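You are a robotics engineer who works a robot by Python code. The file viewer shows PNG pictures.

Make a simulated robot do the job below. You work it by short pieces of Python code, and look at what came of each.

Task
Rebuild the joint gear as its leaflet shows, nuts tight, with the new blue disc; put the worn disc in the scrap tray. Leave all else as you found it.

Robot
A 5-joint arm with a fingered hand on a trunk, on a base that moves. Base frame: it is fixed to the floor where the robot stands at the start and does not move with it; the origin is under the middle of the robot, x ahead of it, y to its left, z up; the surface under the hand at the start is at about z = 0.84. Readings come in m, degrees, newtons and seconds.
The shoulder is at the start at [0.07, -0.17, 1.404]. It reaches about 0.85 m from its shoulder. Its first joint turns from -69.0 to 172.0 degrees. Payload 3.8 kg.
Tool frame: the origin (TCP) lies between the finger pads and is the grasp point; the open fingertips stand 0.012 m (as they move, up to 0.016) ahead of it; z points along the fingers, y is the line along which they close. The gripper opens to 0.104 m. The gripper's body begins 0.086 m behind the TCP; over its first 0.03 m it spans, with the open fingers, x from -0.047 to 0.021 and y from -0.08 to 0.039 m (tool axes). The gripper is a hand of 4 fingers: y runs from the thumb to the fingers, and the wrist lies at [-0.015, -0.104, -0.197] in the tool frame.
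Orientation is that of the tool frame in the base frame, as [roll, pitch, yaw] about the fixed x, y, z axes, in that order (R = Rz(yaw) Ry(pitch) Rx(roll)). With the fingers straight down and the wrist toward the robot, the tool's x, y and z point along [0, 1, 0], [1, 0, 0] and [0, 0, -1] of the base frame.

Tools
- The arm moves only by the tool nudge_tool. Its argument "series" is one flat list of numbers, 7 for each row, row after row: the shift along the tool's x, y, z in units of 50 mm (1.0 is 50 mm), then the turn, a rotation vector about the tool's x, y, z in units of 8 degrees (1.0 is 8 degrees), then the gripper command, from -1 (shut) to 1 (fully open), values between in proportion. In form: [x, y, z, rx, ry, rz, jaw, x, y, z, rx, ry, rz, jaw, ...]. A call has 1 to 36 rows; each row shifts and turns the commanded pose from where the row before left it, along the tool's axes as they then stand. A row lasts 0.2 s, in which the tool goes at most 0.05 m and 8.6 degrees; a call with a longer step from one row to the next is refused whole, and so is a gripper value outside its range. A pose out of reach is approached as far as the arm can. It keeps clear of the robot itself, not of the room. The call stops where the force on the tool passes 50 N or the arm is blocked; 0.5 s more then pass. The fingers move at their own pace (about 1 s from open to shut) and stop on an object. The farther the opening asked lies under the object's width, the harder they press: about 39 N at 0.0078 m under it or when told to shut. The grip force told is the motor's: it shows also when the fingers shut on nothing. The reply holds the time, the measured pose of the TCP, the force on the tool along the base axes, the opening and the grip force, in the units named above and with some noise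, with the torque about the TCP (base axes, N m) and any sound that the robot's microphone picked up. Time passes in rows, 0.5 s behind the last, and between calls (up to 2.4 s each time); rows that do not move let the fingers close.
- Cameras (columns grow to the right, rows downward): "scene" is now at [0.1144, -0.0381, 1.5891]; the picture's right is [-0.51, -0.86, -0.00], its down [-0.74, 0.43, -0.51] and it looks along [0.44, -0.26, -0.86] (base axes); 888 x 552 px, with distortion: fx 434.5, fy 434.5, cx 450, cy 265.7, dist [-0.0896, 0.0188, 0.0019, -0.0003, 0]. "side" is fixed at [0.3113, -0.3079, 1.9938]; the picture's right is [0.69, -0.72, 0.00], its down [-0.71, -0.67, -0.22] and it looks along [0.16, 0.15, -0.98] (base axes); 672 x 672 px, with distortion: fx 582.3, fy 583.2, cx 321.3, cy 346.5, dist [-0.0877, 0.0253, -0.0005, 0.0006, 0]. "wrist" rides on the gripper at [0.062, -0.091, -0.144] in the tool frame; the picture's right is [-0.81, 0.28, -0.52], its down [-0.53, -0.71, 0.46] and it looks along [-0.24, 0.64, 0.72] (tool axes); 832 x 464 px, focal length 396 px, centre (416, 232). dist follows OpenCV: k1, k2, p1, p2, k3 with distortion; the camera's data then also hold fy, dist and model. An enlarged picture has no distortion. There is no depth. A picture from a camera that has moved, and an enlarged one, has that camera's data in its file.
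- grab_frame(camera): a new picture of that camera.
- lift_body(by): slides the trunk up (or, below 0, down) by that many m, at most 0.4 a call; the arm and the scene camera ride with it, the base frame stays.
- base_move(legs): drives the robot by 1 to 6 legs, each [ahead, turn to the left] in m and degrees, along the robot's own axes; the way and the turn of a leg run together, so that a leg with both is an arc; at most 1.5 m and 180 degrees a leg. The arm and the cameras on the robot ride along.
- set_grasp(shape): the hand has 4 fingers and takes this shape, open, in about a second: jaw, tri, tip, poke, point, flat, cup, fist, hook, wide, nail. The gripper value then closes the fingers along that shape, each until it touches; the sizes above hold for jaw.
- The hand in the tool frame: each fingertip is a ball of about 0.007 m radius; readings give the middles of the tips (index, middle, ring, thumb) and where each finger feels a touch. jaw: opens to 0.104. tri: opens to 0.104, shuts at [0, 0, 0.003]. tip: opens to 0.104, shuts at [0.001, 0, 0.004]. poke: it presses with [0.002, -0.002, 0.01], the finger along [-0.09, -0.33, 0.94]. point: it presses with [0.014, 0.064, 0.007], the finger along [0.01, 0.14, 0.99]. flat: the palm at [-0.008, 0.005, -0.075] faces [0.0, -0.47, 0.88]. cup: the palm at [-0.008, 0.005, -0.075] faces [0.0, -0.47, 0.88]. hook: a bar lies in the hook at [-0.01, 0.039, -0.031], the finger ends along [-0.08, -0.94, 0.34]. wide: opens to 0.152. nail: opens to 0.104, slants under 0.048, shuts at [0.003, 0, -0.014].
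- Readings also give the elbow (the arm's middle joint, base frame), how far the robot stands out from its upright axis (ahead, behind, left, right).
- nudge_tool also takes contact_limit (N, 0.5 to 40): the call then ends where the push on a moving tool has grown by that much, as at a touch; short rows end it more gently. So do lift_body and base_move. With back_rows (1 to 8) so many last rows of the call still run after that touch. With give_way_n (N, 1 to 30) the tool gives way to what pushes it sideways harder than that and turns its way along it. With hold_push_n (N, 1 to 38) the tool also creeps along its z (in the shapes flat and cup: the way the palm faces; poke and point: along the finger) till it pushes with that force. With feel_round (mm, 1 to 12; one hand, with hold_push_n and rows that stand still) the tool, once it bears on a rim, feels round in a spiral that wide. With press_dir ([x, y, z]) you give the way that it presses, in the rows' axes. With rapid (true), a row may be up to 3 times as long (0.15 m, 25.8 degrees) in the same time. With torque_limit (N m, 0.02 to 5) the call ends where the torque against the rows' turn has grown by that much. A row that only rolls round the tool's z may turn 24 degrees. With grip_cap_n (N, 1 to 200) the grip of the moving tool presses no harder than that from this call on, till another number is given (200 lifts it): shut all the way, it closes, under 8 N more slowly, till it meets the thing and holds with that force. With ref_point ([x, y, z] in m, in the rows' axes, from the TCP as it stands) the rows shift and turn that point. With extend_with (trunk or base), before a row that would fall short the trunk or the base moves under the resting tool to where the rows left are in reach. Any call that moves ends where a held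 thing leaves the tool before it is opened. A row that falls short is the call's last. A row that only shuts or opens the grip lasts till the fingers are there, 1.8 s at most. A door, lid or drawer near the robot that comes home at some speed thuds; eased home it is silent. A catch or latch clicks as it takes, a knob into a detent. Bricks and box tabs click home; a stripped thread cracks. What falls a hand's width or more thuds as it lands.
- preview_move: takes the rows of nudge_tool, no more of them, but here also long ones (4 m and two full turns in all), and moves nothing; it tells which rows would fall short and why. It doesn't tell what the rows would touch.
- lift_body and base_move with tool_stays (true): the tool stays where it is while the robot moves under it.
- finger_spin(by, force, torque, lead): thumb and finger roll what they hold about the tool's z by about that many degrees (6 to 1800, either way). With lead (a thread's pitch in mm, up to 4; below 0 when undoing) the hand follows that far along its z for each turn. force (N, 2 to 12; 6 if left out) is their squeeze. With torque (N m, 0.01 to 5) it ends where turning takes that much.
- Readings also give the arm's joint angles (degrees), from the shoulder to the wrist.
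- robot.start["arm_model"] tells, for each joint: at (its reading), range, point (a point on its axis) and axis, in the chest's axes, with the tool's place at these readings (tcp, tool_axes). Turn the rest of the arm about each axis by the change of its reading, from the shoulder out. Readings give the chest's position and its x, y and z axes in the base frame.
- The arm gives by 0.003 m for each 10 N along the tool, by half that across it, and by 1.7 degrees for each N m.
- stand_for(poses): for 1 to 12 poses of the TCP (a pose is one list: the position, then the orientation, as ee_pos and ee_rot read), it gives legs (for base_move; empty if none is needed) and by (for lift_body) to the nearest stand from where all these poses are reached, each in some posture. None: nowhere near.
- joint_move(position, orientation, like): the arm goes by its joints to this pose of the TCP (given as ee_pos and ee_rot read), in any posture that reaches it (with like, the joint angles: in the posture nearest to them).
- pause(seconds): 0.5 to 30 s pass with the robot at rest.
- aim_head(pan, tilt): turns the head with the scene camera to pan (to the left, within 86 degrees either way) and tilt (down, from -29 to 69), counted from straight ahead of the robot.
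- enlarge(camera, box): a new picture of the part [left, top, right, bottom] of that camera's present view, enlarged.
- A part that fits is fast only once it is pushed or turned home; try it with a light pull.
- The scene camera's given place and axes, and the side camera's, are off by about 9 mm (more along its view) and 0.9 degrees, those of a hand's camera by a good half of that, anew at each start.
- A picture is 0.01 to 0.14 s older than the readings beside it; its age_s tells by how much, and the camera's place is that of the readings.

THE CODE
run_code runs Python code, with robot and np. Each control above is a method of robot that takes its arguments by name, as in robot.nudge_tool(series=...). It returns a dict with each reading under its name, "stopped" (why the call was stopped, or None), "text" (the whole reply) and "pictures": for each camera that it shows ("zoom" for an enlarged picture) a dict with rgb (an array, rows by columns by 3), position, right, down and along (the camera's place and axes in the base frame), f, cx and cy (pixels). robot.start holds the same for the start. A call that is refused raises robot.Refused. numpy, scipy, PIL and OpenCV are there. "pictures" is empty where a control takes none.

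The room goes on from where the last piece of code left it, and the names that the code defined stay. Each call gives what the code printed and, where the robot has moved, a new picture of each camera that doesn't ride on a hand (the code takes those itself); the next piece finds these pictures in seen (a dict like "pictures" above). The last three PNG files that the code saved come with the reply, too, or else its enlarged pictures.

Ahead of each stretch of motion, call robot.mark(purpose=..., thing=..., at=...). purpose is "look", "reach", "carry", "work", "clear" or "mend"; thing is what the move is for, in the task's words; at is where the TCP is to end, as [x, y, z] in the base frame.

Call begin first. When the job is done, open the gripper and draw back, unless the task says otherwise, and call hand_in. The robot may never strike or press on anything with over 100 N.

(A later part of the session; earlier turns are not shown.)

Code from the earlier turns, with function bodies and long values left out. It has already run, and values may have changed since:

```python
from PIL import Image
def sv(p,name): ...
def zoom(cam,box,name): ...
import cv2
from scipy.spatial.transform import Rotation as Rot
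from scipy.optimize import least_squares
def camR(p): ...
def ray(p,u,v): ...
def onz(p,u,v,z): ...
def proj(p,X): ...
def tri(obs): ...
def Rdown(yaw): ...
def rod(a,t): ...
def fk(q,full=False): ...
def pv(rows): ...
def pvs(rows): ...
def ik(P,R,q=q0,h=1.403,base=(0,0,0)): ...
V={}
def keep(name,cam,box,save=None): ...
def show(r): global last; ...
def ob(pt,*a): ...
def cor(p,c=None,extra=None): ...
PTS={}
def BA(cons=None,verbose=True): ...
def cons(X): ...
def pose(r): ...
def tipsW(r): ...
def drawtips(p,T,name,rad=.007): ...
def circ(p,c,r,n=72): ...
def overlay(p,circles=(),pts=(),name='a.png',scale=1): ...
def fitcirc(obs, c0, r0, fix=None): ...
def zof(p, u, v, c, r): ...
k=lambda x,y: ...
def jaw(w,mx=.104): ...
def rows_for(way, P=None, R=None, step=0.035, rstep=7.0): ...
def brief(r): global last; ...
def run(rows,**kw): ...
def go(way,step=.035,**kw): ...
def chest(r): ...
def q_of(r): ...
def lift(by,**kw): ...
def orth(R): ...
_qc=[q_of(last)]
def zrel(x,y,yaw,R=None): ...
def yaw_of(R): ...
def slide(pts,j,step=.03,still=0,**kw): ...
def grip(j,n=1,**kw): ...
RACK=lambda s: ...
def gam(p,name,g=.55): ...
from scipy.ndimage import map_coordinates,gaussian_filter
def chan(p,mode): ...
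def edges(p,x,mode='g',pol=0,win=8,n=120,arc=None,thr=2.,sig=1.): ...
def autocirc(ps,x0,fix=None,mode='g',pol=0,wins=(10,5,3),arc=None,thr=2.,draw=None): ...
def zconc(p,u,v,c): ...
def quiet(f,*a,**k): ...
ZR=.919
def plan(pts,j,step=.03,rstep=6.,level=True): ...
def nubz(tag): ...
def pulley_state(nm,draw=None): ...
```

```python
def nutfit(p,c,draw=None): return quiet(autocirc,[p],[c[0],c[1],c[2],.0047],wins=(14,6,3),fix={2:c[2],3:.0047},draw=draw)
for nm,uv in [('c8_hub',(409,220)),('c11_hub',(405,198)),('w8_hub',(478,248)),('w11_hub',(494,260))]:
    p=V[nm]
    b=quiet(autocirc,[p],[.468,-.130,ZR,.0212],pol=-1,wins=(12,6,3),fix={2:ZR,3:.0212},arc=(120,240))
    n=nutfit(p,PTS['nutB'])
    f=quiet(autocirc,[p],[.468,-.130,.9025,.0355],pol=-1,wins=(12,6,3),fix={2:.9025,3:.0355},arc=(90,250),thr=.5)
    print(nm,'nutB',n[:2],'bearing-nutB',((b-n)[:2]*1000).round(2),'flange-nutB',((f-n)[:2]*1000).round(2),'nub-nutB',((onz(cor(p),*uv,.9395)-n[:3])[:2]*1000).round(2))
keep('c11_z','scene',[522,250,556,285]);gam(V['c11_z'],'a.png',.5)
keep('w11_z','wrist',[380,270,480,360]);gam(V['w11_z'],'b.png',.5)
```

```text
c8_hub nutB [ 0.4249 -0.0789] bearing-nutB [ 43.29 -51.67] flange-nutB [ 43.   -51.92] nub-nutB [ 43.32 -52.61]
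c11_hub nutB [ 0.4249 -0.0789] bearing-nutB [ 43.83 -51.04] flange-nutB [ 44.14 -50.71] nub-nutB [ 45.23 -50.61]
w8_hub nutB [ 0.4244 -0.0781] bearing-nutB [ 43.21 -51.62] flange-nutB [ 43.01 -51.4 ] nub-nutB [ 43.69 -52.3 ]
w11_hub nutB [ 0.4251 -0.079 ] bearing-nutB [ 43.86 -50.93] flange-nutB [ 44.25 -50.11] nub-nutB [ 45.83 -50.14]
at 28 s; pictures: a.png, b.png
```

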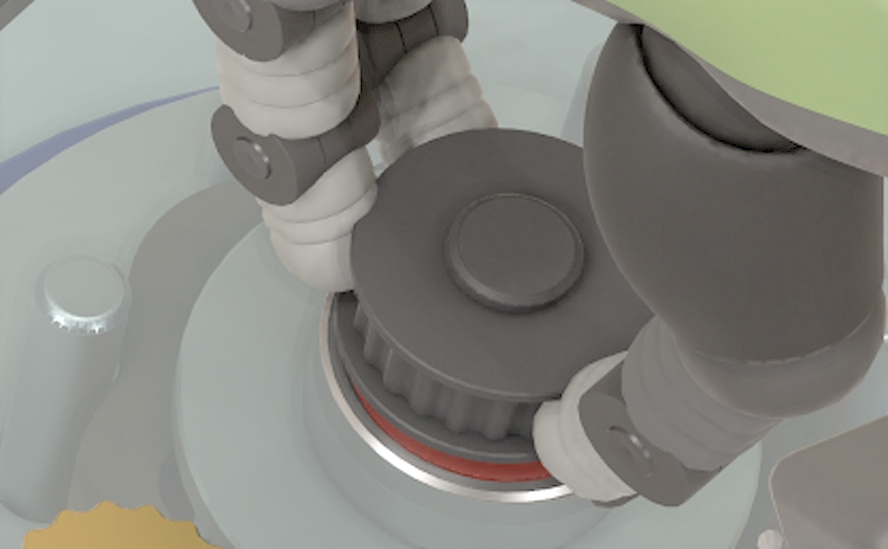

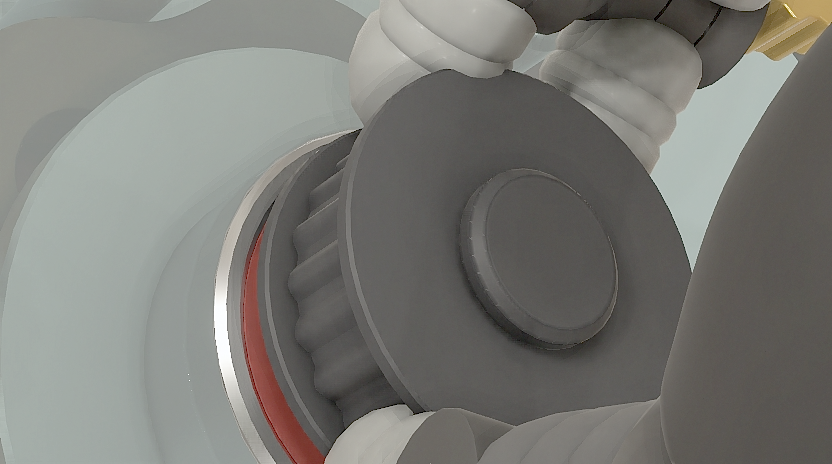

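```python
lift(.003)
slide([(.4680,-.1305,120)],-1,step=.002,still=1,grip_cap_n=12)
lift(.010,contact_limit=10)
brief(robot.pause(seconds=1))
keep('c12_z','scene',[522,255,556,290]);gam(V['c12_z'],'a.png',.5)
keep('w12_z','wrist',[370,280,470,370]);gam(V['w12_z'],'b.png',.5)
```

```text
clock: 28.6 | ee_pos: [0.4691, -0.1281, 0.9328] | ee_rot: [179.3, 0.0, 120.0] | wrist_force: [0.5, 1.2, -1.2] | moment: [0.05, 0.0, -0.02] | finger_gap: 0.0261 | grasp_force: 15.4 | fingertips: [[0.0093, 0.0173, 0.0041], [-0.01, 0.0202, 0.0025], [-0.0244, -0.0049, -0.0652], [-0.0004, -0.0226, 0.003]] | touch: [[0.0063, 0.0127, 0.0028], [-0.0067, 0.0156, 0.0049], -, [-0.0002, -0.018, 0.0012]] | joint angles: [-52.4, 89.6, 0.0, 127.4, 0.0, -37.5, 89.6] | chest position: [0.0001, 0.0, 1.3459]
clock: 29.5 | ee_pos: [0.469, -0.1288, 0.9328] | ee_rot: [180.0, 0.1, 119.9] | wrist_force: [1.4, 1.2, 3.4] | moment: [0.06, -0.08, 0.01] | finger_gap: 0.0261 | grasp_force: 12.2 | fingertips: [[0.0093, 0.0173, 0.0041], [-0.01, 0.0202, 0.0025], [-0.0244, -0.0049, -0.0652], [-0.0001, -0.0223, 0.0033]] | touch: [[0.0068, 0.0131, 0.0045], [-0.0065, 0.0161, 0.0043], -, [0.0013, -0.0179, 0.0003]] | joint angles: [-53.0, 91.0, 0.0, 127.3, 0.0, -37.3, 91.0] | joints allow a turn about the tool's z of: [0.0, 0.0] | chest position: [0.0004, 0.0006, 1.3455]
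   aim [ 0.468  -0.1305  0.9306] miss mm [1.  1.7 2.2]
clock: 30.7 | ee_pos: [0.4701, -0.1296, 0.9408] | ee_rot: [180.0, 0.1, 119.9] | wrist_force: [0.8, 1.9, -1.8] | moment: [0.08, -0.12, 0.0] | finger_gap: 0.0259 | grasp_force: 11.7 | fingertips: [[0.0093, 0.0173, 0.0041], [-0.01, 0.0202, 0.0025], [-0.0244, -0.0049, -0.0652], [-0.0001, -0.0226, 0.0028]] | touch: [[0.0072, 0.0127, 0.0045], [-0.0062, 0.0157, 0.0048], -, [0.0002, -0.0184, -0.0009]] | joint angles: [-53.0, 90.4, 0.0, 127.1, 0.0, -37.1, 90.5] | chest position: [0.0005, -0.0006, 1.3557]
clock: 31.7 | ee_pos: [0.4701, -0.1295, 0.9408] | ee_rot: [180.0, 0.1, 119.9] | wrist_force: [1.4, 1.7, -1.3] | mean force: [1.67, 1.21, -1.91] | moment: [0.07, -0.1, -0.01] | finger_gap: 0.0259 | grasp_force: 12.0 | fingertips: [[0.0093, 0.0173, 0.0041], [-0.01, 0.0202, 0.0025], [-0.0244, -0.0049, -0.0652], [-0.0001, -0.0226, 0.0028]] | touch: [[0.0065, 0.0133, 0.0034], [-0.0071, 0.0165, 0.0048], -, [-0.0001, -0.0177, -0.0016]] | joint angles: [-53.0, 90.4, 0.0, 127.1, 0.0, -37.1, 90.5] | chest position: [0.0003, -0.0006, 1.3556]
at 32 s; pictures: scene, side, a.png, b.png
```

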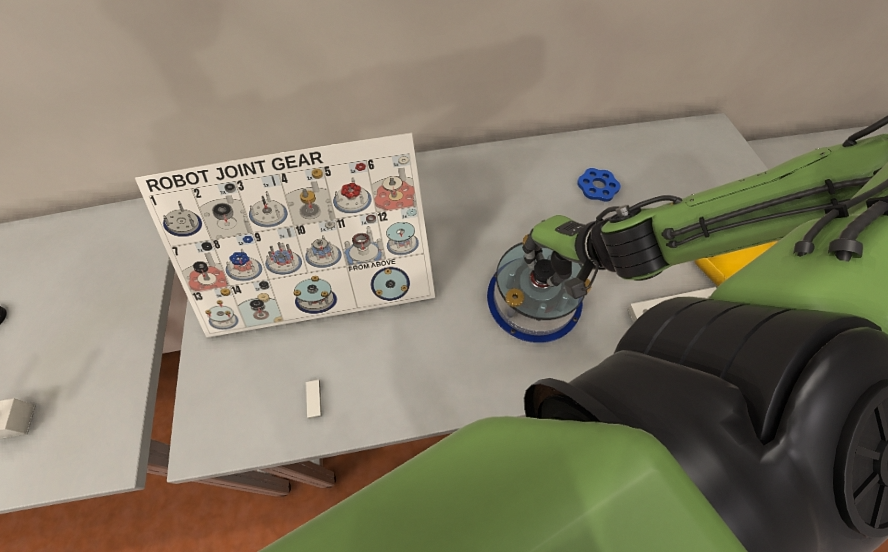

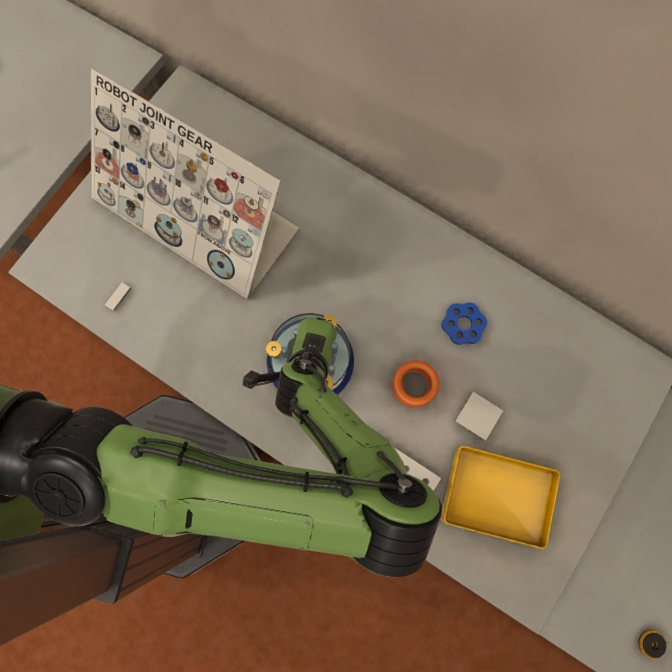

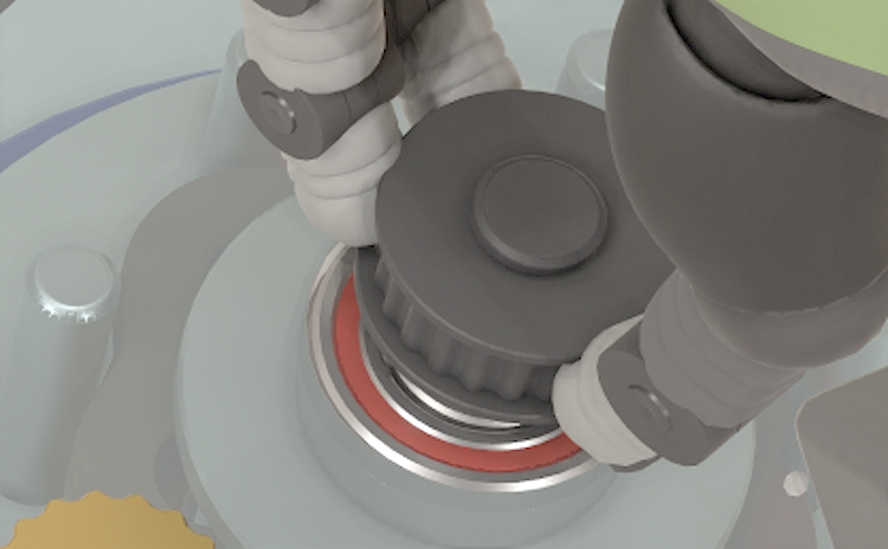

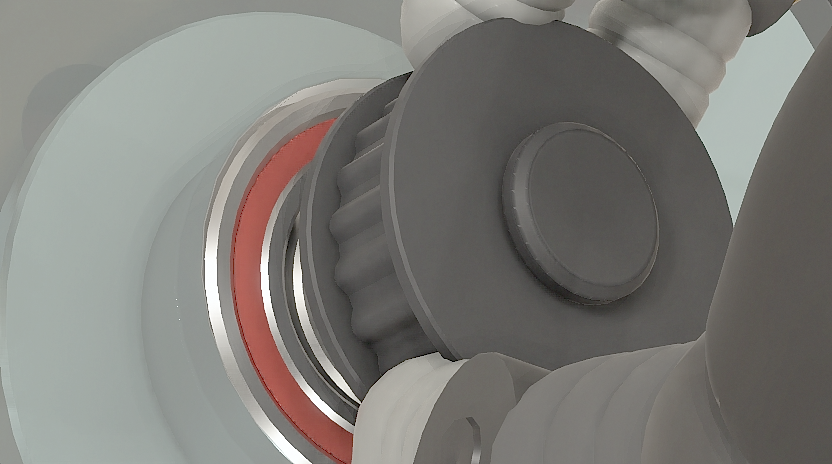

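```python
slide([(.4676,-.1302,120)],-1,step=.002,still=3,grip_cap_n=2.5)
keep('c13_hub','scene',[505,235,595,320]);keep('w13_hub','wrist',[330,235,530,385]);gam(V['w13_hub'],'a.png',.6);gam(V['c13_hub'],'b.png',.6)
```

```text
clock: 33.2 | ee_pos: [0.4666, -0.1302, 0.9395] | ee_rot: [179.9, 0.0, 120.1] | wrist_force: [3.2, 1.9, 0.4] | mean force: [2.35, 2.22, 0.83] | moment: [0.06, -0.09, 0.0] | finger_gap: 0.0271 | grasp_force: 2.0 | fingertips: [[0.009, 0.0181, 0.0049], [-0.0084, 0.021, 0.0038], [-0.0244, -0.0064, -0.0613], [-0.0001, -0.0226, 0.0028]] | touch: [[0.0063, 0.0135, 0.0056], [-0.0072, 0.0162, 0.0042], -, [0.0003, -0.0183, -0.0008]] | joint angles: [-53.0, 89.9, 0.0, 127.2, 0.0, -37.2, 89.9] | joints allow a turn about the tool's z of: [0.0, 0.0] | chest position: [0.0003, -0.0002, 1.3556]
   aim [ 0.4676 -0.1302  0.9391] miss mm [-1.   0.   0.4]
at 33 s; pictures: scene, side, a.png, b.png
```

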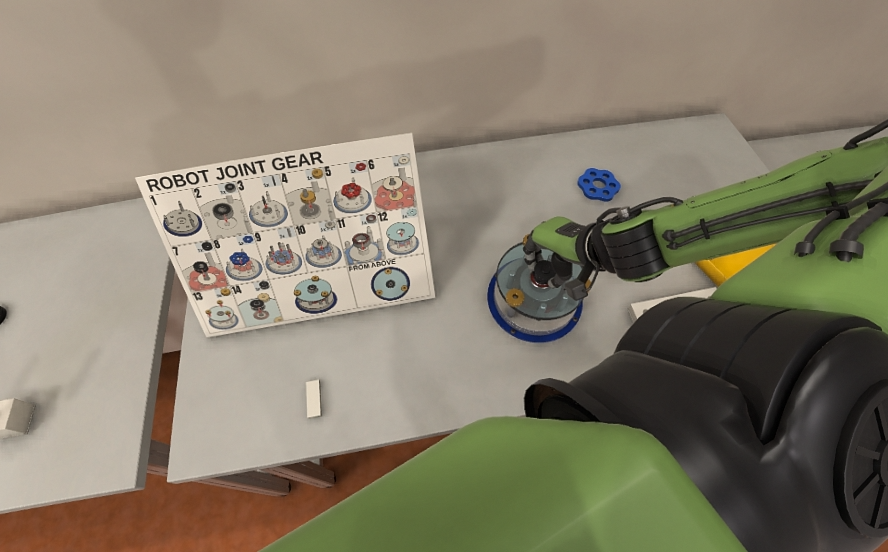

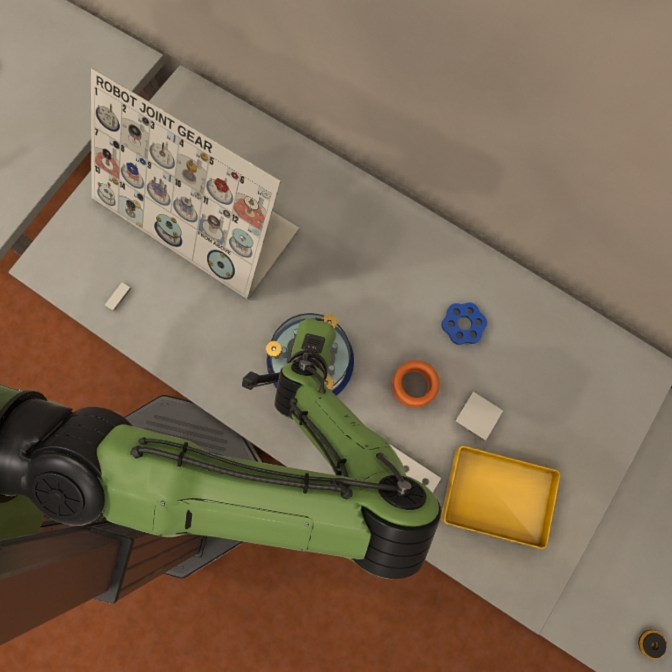

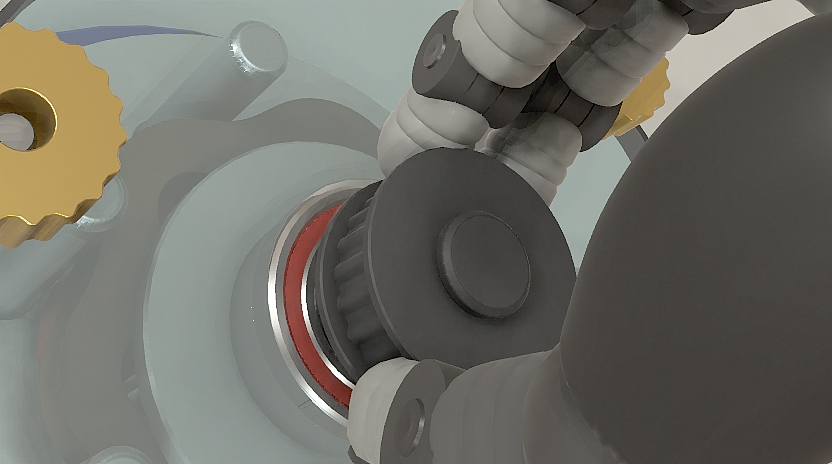

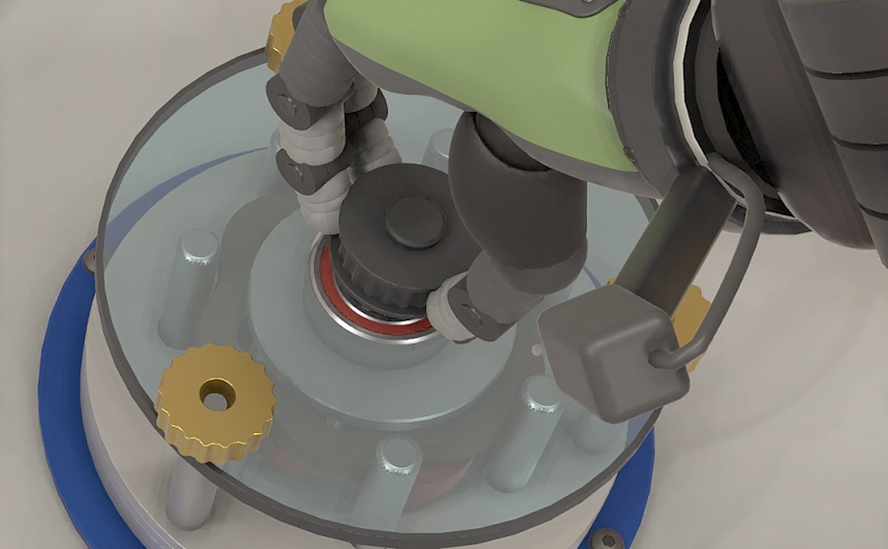

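```python
def fit_tilt(p,c0,tilt0=(0,0),draw=None,DZ=.0132,R0=.0189):
    q=cor(p); I=gaussian_filter(chan(p,'g'),1.)
    def circle(x,dz,a):
        Rm=Rot.from_rotvec([x[3],x[4],0]).as_matrix(); return x[:3]+(np.c_[R0*np.cos(a),R0*np.sin(a),0*a-dz])@Rm.T
    x=np.r_[c0,tilt0]
    spec=[(0,np.radians(np.linspace(-70,15,25)),1),(0,np.radians(np.linspace(80,190,40)),-1),(DZ,np.radians(np.linspace(110,190,35)),1)]
    for win in (10,5,3):
        ob_=[]
        for dz,a,pol in spec:
            U=proj(q,circle(x,dz,a));T=proj(q,circle(x,dz,a+.01))-U;N=np.c_[T[:,1],-T[:,0]];N/=np.linalg.norm(N,axis=1)[:,None]
            N*=np.sign((N*(U-proj(q,x[:3]-[0,0,dz]))).sum(1))[:,None]; s=np.arange(-win,win+.01,.25)
            for ai,u,nn in zip(a,U,N):
                pp=u+s[:,None]*nn
                if pp.min()<1 or pp[:,0].max()>I.shape[1]-2 or pp[:,1].max()>I.shape[0]-2: continue
                g=np.gradient(map_coordinates(I,[pp[:,1],pp[:,0]],order=1),.25)*pol;i=g.argmax()
                if g[i]>1 and 0<i<len(s)-1: ob_.append((dz,ai,pp[i],nn))
        f=lambda y:np.array([(proj(q,circle(y,dz,np.array([ai])))[0]-u)@nn for dz,ai,u,nn in ob_]+[(y[2]-c0[2])/.0005])
        s_=least_squares(f,x,x_scale=[.001]*3+[.02]*2,loss='cauchy',f_scale=.7);x=s_.x
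    im=(255*(np.asarray(p['rgb'])/255.)**.5).astype(np.uint8).copy()
    for dz,a,pol in spec:
        for u in proj(q,circle(x,dz,a)): cv2.circle(im,tuple(int(round(t*16)) for t in u),12,(255,255,0),-1,cv2.LINE_AA,4)
    return x,im
ims=[]
for nm,uv,z in [('w8_hub',(478,248),.9375),('w4_hub',(480,249),.941),('w5_sh',(638,93),.9806),('w6_hub',(482,249),.965),('w9_hub',(480,177),.9576),('w13_hub',(487,263),.9445)]:
    c=onz(cor(V[nm]),*uv,z+.002);c[2]=z
    x,im=fit_tilt(V[nm],c);ims.append(im[:,200:700] if nm!='w5_sh' else im[:,300:800]);print(nm,x[:3],'top leans to (x,y) deg',np.degrees([x[4],-x[3]]).round(1))
Image.fromarray(np.vstack([np.hstack(ims[:3]),np.hstack(ims[3:])])).save('a.png')
```

```text
w8_hub [ 0.4676 -0.1302  0.9372] top leans to (x,y) deg [ 0.2 -0.5]
w4_hub [ 0.4682 -0.1317  0.94  ] top leans to (x,y) deg [1.1 0.4]
w5_sh [ 0.4677 -0.13    0.9793] top leans to (x,y) deg [1.3 1.2]
w6_hub [ 0.4688 -0.1304  0.9621] top leans to (x,y) deg [2.2 0.7]
w9_hub [ 0.4676 -0.1318  0.9591] top leans to (x,y) deg [-0.2 -1. ]
w13_hub [ 0.4669 -0.1322  0.9452] top leans to (x,y) deg [-0.1 -1.2]
at 33 s; pictures: a.png
```

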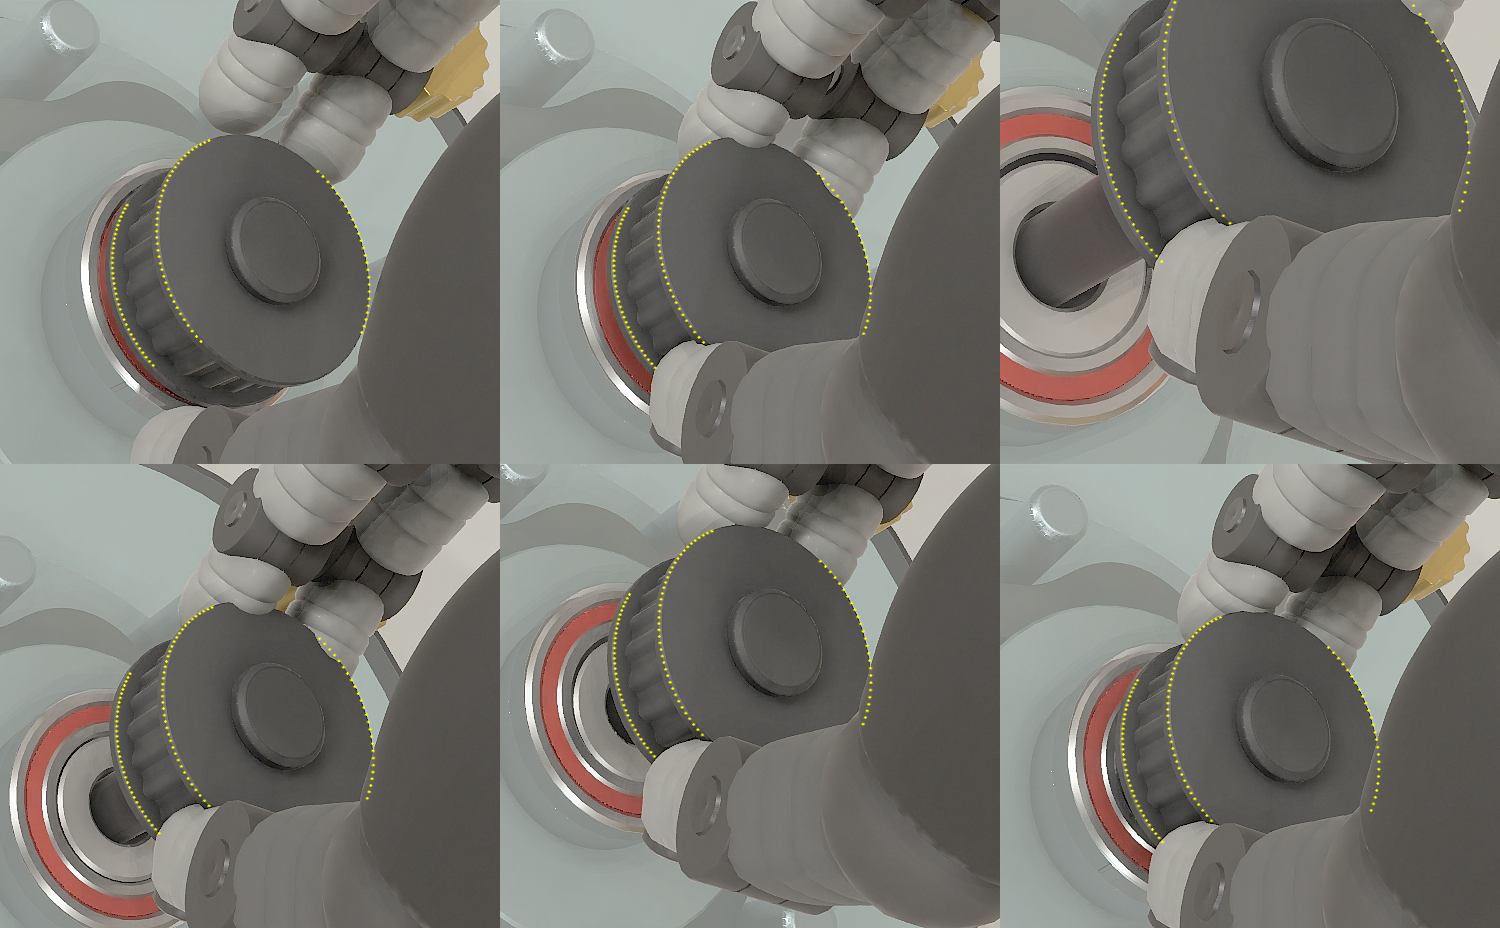

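```python
lift(-.0055)
slide([(.4676,-.1301,120)],jaw(.044),still=2)
print('z',last['ee_pos'])
grip(-1,3,grip_cap_n=3)
rP=last
keep('c14_hub','scene',[505,235,595,320]);keep('w14_hub','wrist',[330,235,530,385]);gam(V['w14_hub'],'a.png',.6);gam(V['c14_hub'],'b.png',.6)
```

```text
clock: 33.8 | ee_pos: [0.4673, -0.1306, 0.9346] | ee_rot: [-179.9, 0.0, 119.8] | wrist_force: [2.1, 1.0, -0.2] | moment: [0.01, -0.04, -0.01] | finger_gap: 0.0279 | grasp_force: 2.5 | fingertips: [[0.0085, 0.0179, 0.0045], [-0.0084, 0.021, 0.0038], [-0.0244, -0.0064, -0.0613], [0.0004, -0.0237, 0.0028]] | touch: [[0.0064, 0.0137, 0.0033], [-0.006, 0.0153, 0.0038], -, [0.0001, -0.0194, -0.0016]] | joint angles: [-53.1, 90.2, 0.0, 127.3, 0.0, -37.4, 90.2] | chest position: [0.0001, -0.0004, 1.3491]
clock: 34.9 | ee_pos: [0.4673, -0.1309, 0.9345] | ee_rot: [-179.8, 0.1, 120.4] | wrist_force: [-0.1, 0.9, -0.4] | mean force: [0.3, 0.12, -0.37] | moment: [-0.03, -0.02, 0.02] | finger_gap: 0.0412 | grasp_force: 0.0 | fingertips: [[0.0089, 0.0292, 0.005], [-0.0083, 0.0296, 0.0036], [-0.0247, -0.0071, -0.0569], [0.0006, -0.0302, 0.0036]] | joint angles: [-53.1, 90.3, 0.0, 127.0, 0.0, -36.8, 89.9] | joints allow a turn about the tool's z of: [0.0, 0.0] | chest position: [-0.0003, -0.0001, 1.3499]
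   aim [ 0.4676 -0.1301  0.9349] miss mm [-0.3 -0.8 -0.4]
z [0.4673, -0.1309, 0.9345]
clock: 36.2 | ee_pos: [0.4674, -0.131, 0.9343] | ee_rot: [-179.8, 0.1, 120.4] | wrist_force: [0.3, -0.2, 0.1] | mean force: [0.17, 0.13, 0.1] | moment: [-0.02, -0.02, 0.02] | finger_gap: 0.0277 | grasp_force: 3.7 | fingertips: [[0.0099, 0.0208, 0.0043], [-0.009, 0.022, 0.0034], [-0.0248, -0.0078, -0.0592], [0.0002, -0.0236, 0.0021]] | touch: [[0.0064, 0.0159, 0.0026], [-0.007, 0.0185, 0.0032], -, [-0.0006, -0.0172, -0.0014]] | joint angles: [-53.1, 90.1, 0.0, 127.0, 0.0, -36.8, 89.8] | joints allow a turn about the tool's z of: [0.0, 0.0] | chest position: [-0.0001, -0.0002, 1.3499]
at 36 s; pictures: scene, side, a.png, b.png
```

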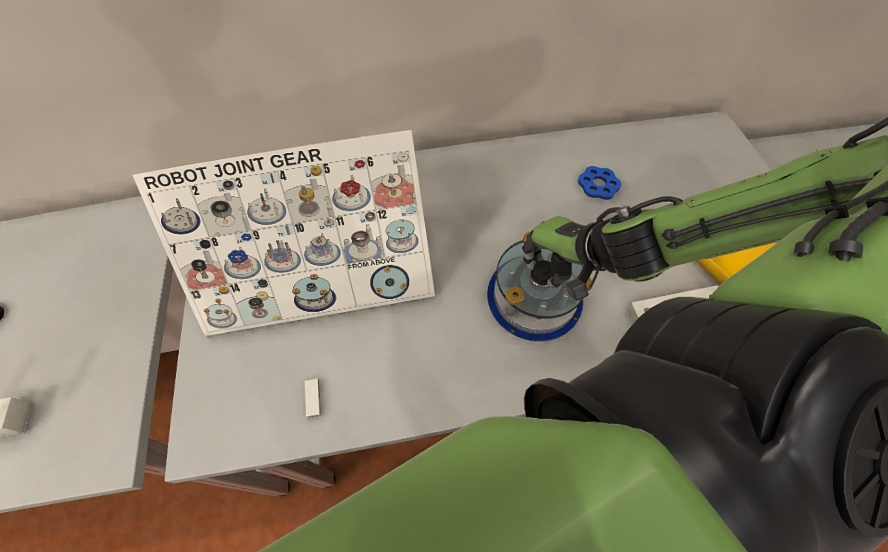

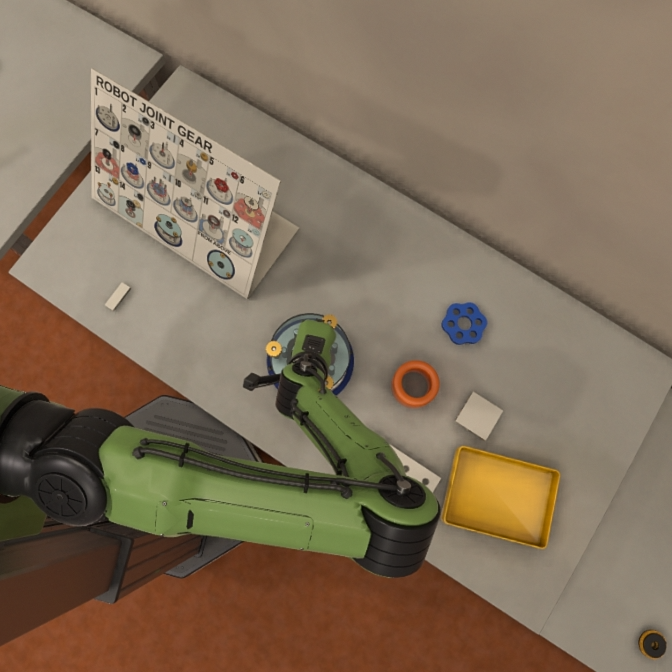

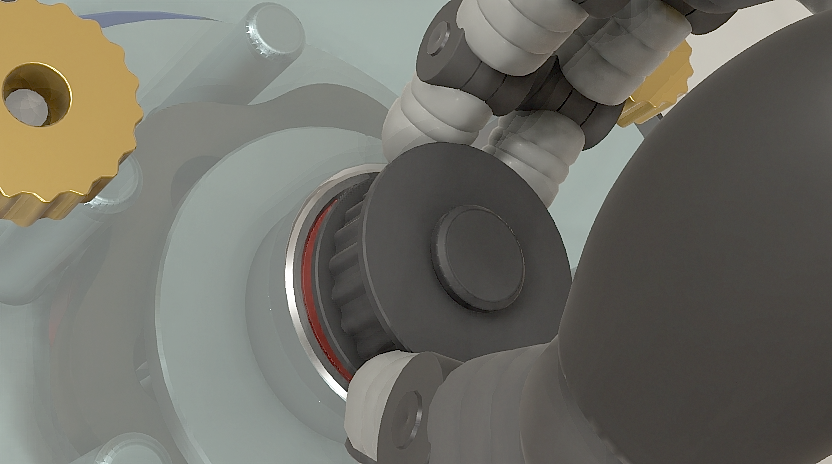

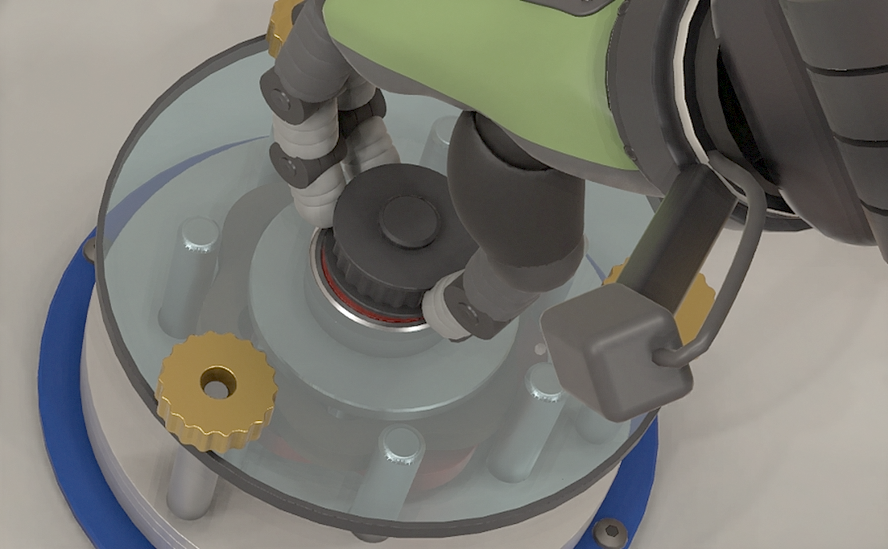

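```python
for yaw in [120,140]:
    print('yaw',yaw,' x=',np.arange(.42,.71,.04))
    for y in np.arange(-.10,-.47,-.04):
        s=''
        for x in np.arange(.42,.71,.04):
            _qc[0]=q_of(last)
            try: s+=f'{zrel(x,y,yaw):8.3f}'
            except Exception: s+='    --  '
        print(f'{y:6.2f}',s)
r4=PTS['r3']+(PTS['r3']-PTS['r1'])/2; print(r4)
print(fitcirc([(V['w0_rack'],[(275,106),(316,111),(296,88),(295,130)])],PTS['r1'],.007,fix={2:PTS['r1'][2]}))
print('rack bottom',zconc(V['w0_rack'],146,326,onz(cor(V['w0_rack']),163,316,PTS['r1'][2])))
```

```text
yaw 120  x= [0.42 0.46 0.5  0.54 0.58 0.62 0.66 0.7 ]
 -0.10   -0.387  -0.385  -0.382  -0.375  -0.365  -0.350  -0.329  -0.301
 -0.14   -0.444  -0.428  -0.415  -0.402  -0.387  -0.368  -0.345  -0.314
 -0.18   -0.491  -0.467  -0.447  -0.428  -0.408  -0.386  -0.359  -0.325
 -0.22   -0.524  -0.498  -0.474  -0.451  -0.427  -0.400  -0.370  -0.333
 -0.26   -0.546  -0.520  -0.494  -0.468  -0.441  -0.411  -0.377  -0.336
 -0.30   -0.560  -0.534  -0.507  -0.480  -0.450  -0.418  -0.380  -0.334
 -0.34   -0.567  -0.541  -0.514  -0.485  -0.453  -0.418  -0.377  -0.325
 -0.38   -0.566  -0.541  -0.514  -0.483  -0.450  -0.411  -0.365  -0.306
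 -0.42   -0.560  -0.535  -0.506  -0.475  -0.439  -0.396  -0.343  -0.267
 -0.46   -0.546  -0.521  -0.491  -0.458  -0.418  -0.369  -0.303    --  
yaw 140  x= [0.42 0.46 0.5  0.54 0.58 0.62 0.66 0.7 ]
 -0.10   -0.414  -0.405  -0.393  -0.377  -0.356  -0.328  -0.291  -0.240
 -0.14   -0.453  -0.440  -0.424  -0.405  -0.381  -0.352  -0.314  -0.264
 -0.18   -0.484  -0.468  -0.449  -0.428  -0.402  -0.370  -0.331  -0.279
 -0.22   -0.507  -0.489  -0.468  -0.445  -0.417  -0.384  -0.342  -0.288
 -0.26   -0.522  -0.503  -0.481  -0.456  -0.427  -0.391  -0.347  -0.288
 -0.30   -0.531  -0.511  -0.488  -0.462  -0.430  -0.392  -0.344  -0.279
 -0.34   -0.534  -0.514  -0.489  -0.461  -0.427  -0.386  -0.333  -0.256
 -0.38   -0.531  -0.509  -0.484  -0.453  -0.417  -0.371  -0.309  -0.195
 -0.42   -0.521  -0.498  -0.471  -0.438  -0.397  -0.343  -0.261    --  
 -0.46   -0.504  -0.479  -0.449  -0.412  -0.363  -0.292    --      --  
[ 0.4462 -0.4526  0.8615]
(array([ 0.4237, -0.3237,  0.8615,  0.0068]), 0.015467884745548797)
rack bottom [ 0.3534 -0.3142  0.8443]
at 36 s; pictures: none, as the robot has not moved
```

```python
robot.mark(purpose='carry',thing='pulley with its shaft',at=[0.446,-0.453,0.925])
lift(.12,contact_limit=8)
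r15=last
keep('w15_sh','wrist',[320,290,500,440]);gam(V['w15_sh'],'a.png',.55)
keep('c15_sh','scene',[505,245,575,325]);gam(V['c15_sh'],'b.png',.55)
```

```text
clock: 44.2 | ee_pos: [0.467, -0.1298, 1.0534] | ee_rot: [-179.8, 0.1, 120.4] | wrist_force: [-0.6, 0.4, -1.5] | moment: [0.0, 0.01, -0.01] | finger_gap: 0.0294 | grasp_force: 2.8 | fingertips: [[0.0088, 0.0204, 0.0035], [-0.009, 0.022, 0.0034], [-0.0253, -0.0068, -0.0607], [0.0003, -0.022, 0.0025]] | touch: [[0.0074, 0.0164, 0.0016], [-0.0064, 0.0169, 0.0027], -, [-0.0001, -0.0174, -0.0007]] | joint angles: [-53.1, 90.4, 0.0, 127.1, 0.0, -36.9, 90.1] | chest position: [-0.0012, -0.0012, 1.4692]
at 44 s; pictures: scene, side, a.png, b.png
```

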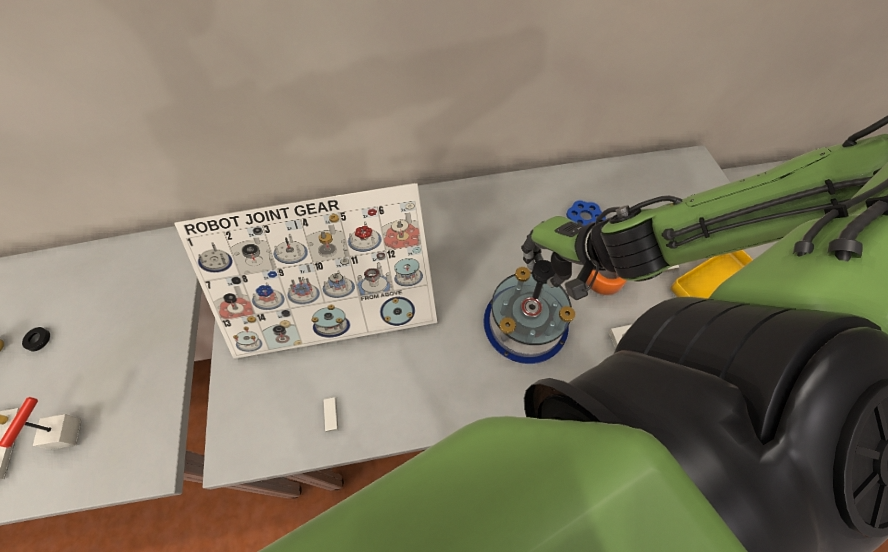

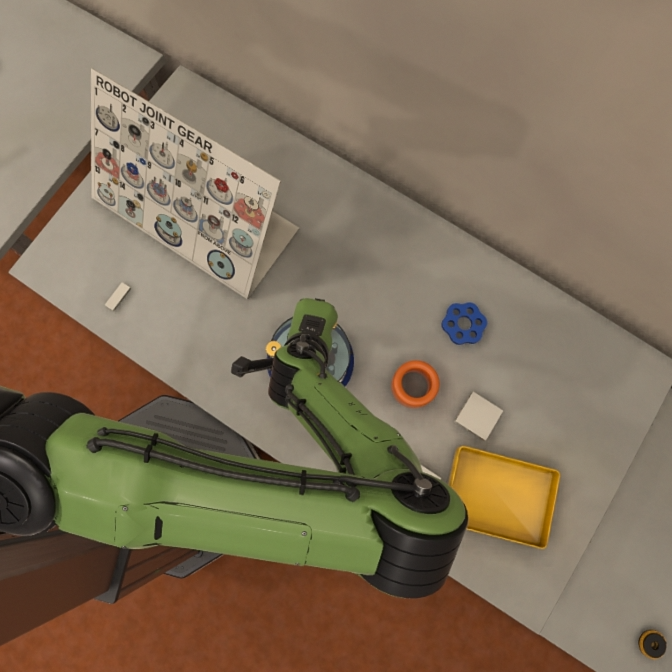

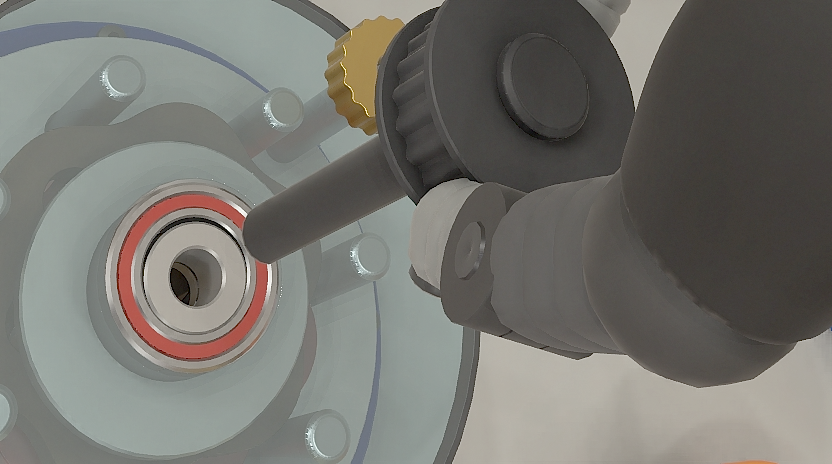

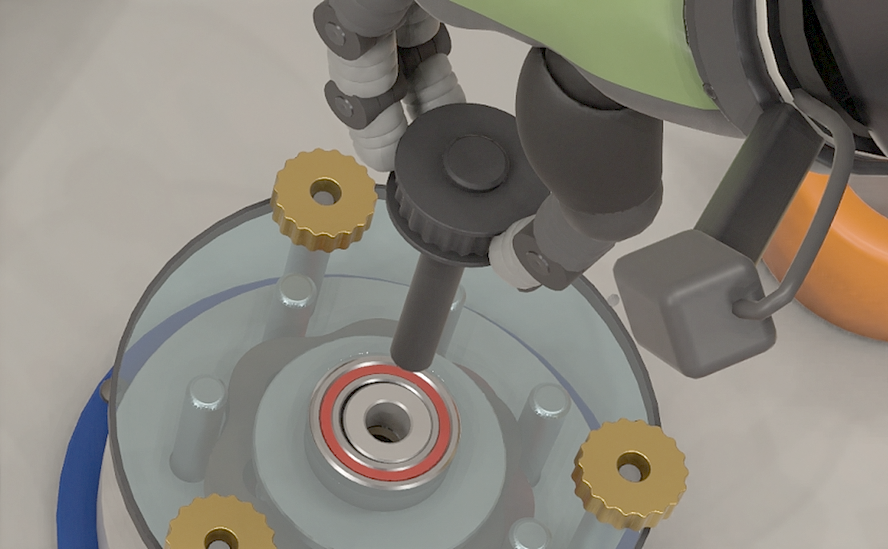

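```python
keep('w15_bore','wrist',[335,350,400,410]);gam(V['w15_bore'],'a.png',.5)
keep('w15_end','wrist',[365,320,445,385]);gam(V['w15_end'],'b.png',.35)
keep('c15_end','scene',[520,275,560,315]);gam(V['c15_end'],'c.png',.4)
P,R=pose(last)
X,e=tri([(cor(V['w15_sh']),268,234),(cor(V['c15_sh']),412,353)]);print(X,e,R.T@(X-P))
X2,e=tri([(cor(V['w15_sh']),548,82),(cor(V['c15_sh']),477,159)]);print(X2,e,R.T@(X2-P))
print(zconc(V['w15_sh'],268,234,P),zconc(V['c15_sh'],412,353,P))
```

```text
[ 0.4624 -0.1292  0.971 ] [0.0001, 0.0001] [ 0.003  -0.0034  0.0824]
[ 0.4675 -0.1305  1.0622] [0.0004, 0.0004] [-0.0009  0.     -0.0088]
[ 0.467  -0.1299  0.9612] [ 0.4665 -0.131   0.9632]
at 44 s; pictures: a.png, b.png, c.png
```

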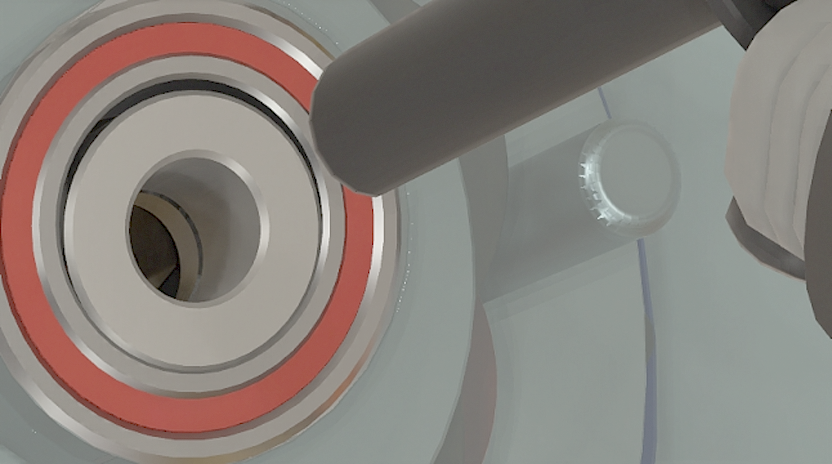

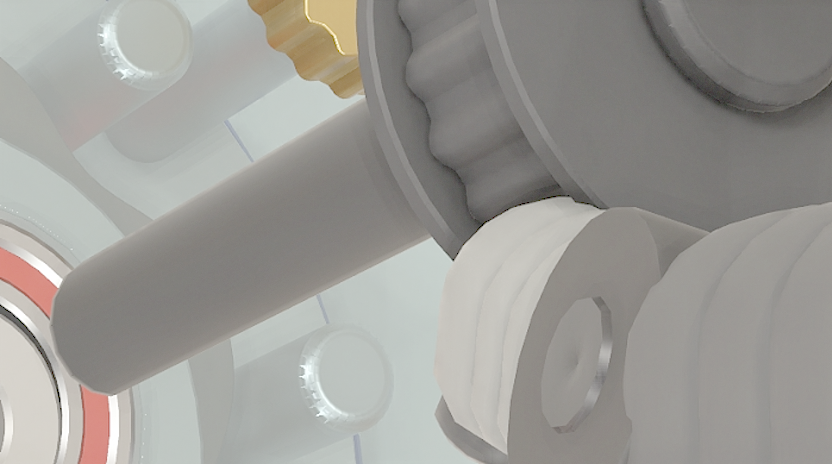

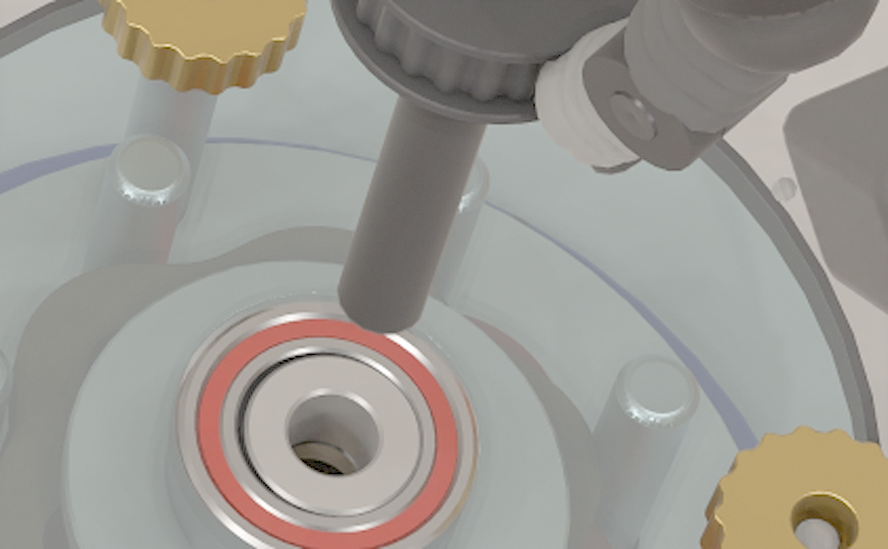

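```python
def line_edges(p,a,b,win=8,n=25,pol=0):
    I=gaussian_filter(chan(p,'g'),1.);a=np.array(a,float);b=np.array(b,float);t=(b-a)/np.linalg.norm(b-a);nn=np.array([t[1],-t[0]]);s=np.arange(-win,win+.01,.25);out=[]
    for k in np.linspace(0,1,n):
        pp=a+(b-a)*k+s[:,None]*nn;g=np.gradient(map_coordinates(I,[pp[:,1],pp[:,0]],order=1),.25);g=np.abs(g) if pol==0 else g*pol;out.append(pp[g.argmax()])
    return out
def fit_shaft(sets,top,r0=.006,zt=None):
    # sets: (pic,points,tag); axis through (x,y) at top[2] with slopes; radius per tag
    tags=sorted({t for _,_,t in sets}); rays=[(ray(cor(p),*u),tags.index(t)) for p,l,t in sets for u in l]
    def f(x):
        A=np.array([x[0],x[1],top[2]]);d=np.array([x[2],x[3],-1.]);res=[]
        for (o,v),k in rays:
            n=np.cross(d,v);res.append((abs((o-A)@n)/np.linalg.norm(n)-x[4+k])*1000)
        return np.r_[res,(x[:2]-top[:2])/.002*.05]
    s=least_squares(f,[top[0],top[1],0,0]+[r0]*len(tags),x_scale=[.001,.001,.02,.02]+[.001]*len(tags),loss='soft_l1',f_scale=.05)
    print('axis',s.x[:2],'end leans deg',np.degrees(s.x[2:4]).round(2),'r',dict(zip(tags,s.x[4:].round(5))),'rms',s.fun.std().round(3));return s.x
pw,pc=V['w15_end'],V['c15_end']
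sets=[(pw,line_edges(pw,(90,257),(345,119)),'a'),(pw,line_edges(pw,(130,388),(415,243)),'b'),(pc,line_edges(pc,(342,280),(396,105)),'a'),(pc,line_edges(pc,(426,303),(482,135)),'b')]
xs=fit_shaft(sets,X2)
xs1=fit_shaft([(a,b,'a') for a,b,c in sets],X2)
x,im=fit_tilt(V['w15_sh'],X2-[0,0,.002]);print(x[:3],'top leans to',np.degrees([x[4],-x[3]]).round(1))
for xx in (xs,xs1):
  for p,uv in [(pw,(52,325)),(pc,(378,332))]:
    o,v=ray(cor(p),*uv);ts=np.linspace(.1,.9,80001);Q=o+ts[:,None]*v;Ax=np.c_[xx[0]+xx[2]*(X2[2]-Q[:,2]),xx[1]+xx[3]*(X2[2]-Q[:,2])];d=np.linalg.norm(Q[:,:2]-Ax,axis=1);i=np.argmax(d<xx[4]);print('end',Ax[i],Q[i,2])
```

```text
axis [ 0.4669 -0.1244] end leans deg [-1.97  0.48] r {'a': np.float64(0.0001), 'b': np.float64(0.01108)} rms 0.051
axis [ 0.4663 -0.13  ] end leans deg [-2.55  0.67] r {'a': np.float64(0.00556)} rms 0.087
[ 0.4676 -0.1304  1.0586] top leans to [ 2.4 -0.5]
end [ 0.4686 -0.1248] 1.111564495017315
end [ 0.4848 -0.1288] 1.5829205570846951
end [ 0.4622 -0.129 ] 0.9718825175707916
end [ 0.4622 -0.129 ] 0.9716162766443788
at 44 s; pictures: none, as the robot has not moved
```

```python
from scipy.spatial.transform import Slerp
def toR(o): return Rdown(o) if np.isscalar(o) else np.array(o)
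def plan(pts,j,step=.03,rstep=6.,level=True,start=None):
    P,R=pose(last) if start is None else start
    if not level: R=toR(pts[0][2])
    _qc[0]=q_of(last); z0=P[2]-zrel(P[0],P[1],0,R); way=[]; a=P[:2].copy(); Ra=R; za=P[2]
    for i,b in enumerate(pts):
        Rb=toR(b[2]); b=np.array(b[:2],float); ji=j[i] if isinstance(j,(list,tuple)) else j
        sl=Slerp([0,1],Rot.from_matrix([Ra,Rb])); ang=np.degrees(Rot.from_matrix(Ra.T@Rb).magnitude())
        qs=_qc[0]; m=8; zs=[za]+[z0+zrel(*(a+(b-a)*k/m),0,sl(k/m).as_matrix()) for k in range(1,m+1)]; _qc[0]=qs
        L=np.hypot(np.linalg.norm(b-a),np.abs(np.diff(zs)).max()*m)
        n=max(1,int(np.ceil(L/step)),int(np.ceil(ang/rstep)))
        for k in range(1,n+1):
            c=a+(b-a)*k/n;Rc=sl(k/n).as_matrix(); way.append(([c[0],c[1],z0+zrel(*c,0,Rc)],Rc,ji,.049))
        a=b;Ra=Rb;za=way[-1][0][2]
    return rows_for(way,P,R,rstep=8.4),way
def slide(pts,j,step=.03,still=0,level=True,dry=False,**kw):
    rows,way=plan(pts,j,step,level=level); rows+=[[0,0,0,0,0,0,rows[-1][6]]]*still
    if dry:
        print(len(rows),'rows');print(np.array([w[0] for w in way]).round(3).tolist());print(_qc[0].round(1),pvs(rows));return
    r=run(rows,**kw); print('   aim',np.array(way[-1][0]),'miss mm',((np.array(r['ee_pos'])-way[-1][0])*1000).round(1),'deg',np.degrees(Rot.from_matrix(pose(r)[1]@way[-1][1].T).as_rotvec()).round(2)); return r
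P,R=pose(last)
ax_t=R.T@np.array([xs1[2],xs1[3],-1.]);ax_t/=np.linalg.norm(ax_t); end_t=R.T@(np.array([.4622,-.129,.9717])-P)
def plumb(yaw,ax):
    R=Rdown(yaw);a=R@ax;v=np.cross(a,[0,0,-1.]);return Rot.from_rotvec(v/np.linalg.norm(v)*np.arcsin(np.linalg.norm(v))).as_matrix()@R
Rk=plumb(140,ax_t);tk=r4[:2]-(Rk@end_t)[:2];print(ax_t,end_t,tk)
path=[(.515,-.19,122),(.515,-.25,127),(.495,-.33,plumb(133,ax_t)),(*tk,Rk)]
slide(path,-1,dry=True)
```

```text
[ 0.0343 -0.029   0.999 ] [ 0.0033 -0.0035  0.0817] [ 0.4472 -0.4521]
16 rows
[[0.479, -0.145, 1.042], [0.491, -0.16, 1.033], [0.503, -0.175, 1.026], [0.515, -0.19, 1.021], [0.515, -0.21, 1.009], [0.515, -0.23, 0.999], [0.515, -0.25, 0.991], [0.51, -0.27, 0.98], [0.505, -0.29, 0.972], [0.5, -0.31, 0.965], [0.495, -0.33, 0.96], [0.485, -0.354, 0.956], [0.476, -0.379, 0.955], [0.466, -0.403, 0.957], [0.457, -0.428, 0.962], [0.447, -0.452, 0.97]]
[-56.5  70.3  56.2  45.3  53. ] None
at 44 s; pictures: scene, side
```

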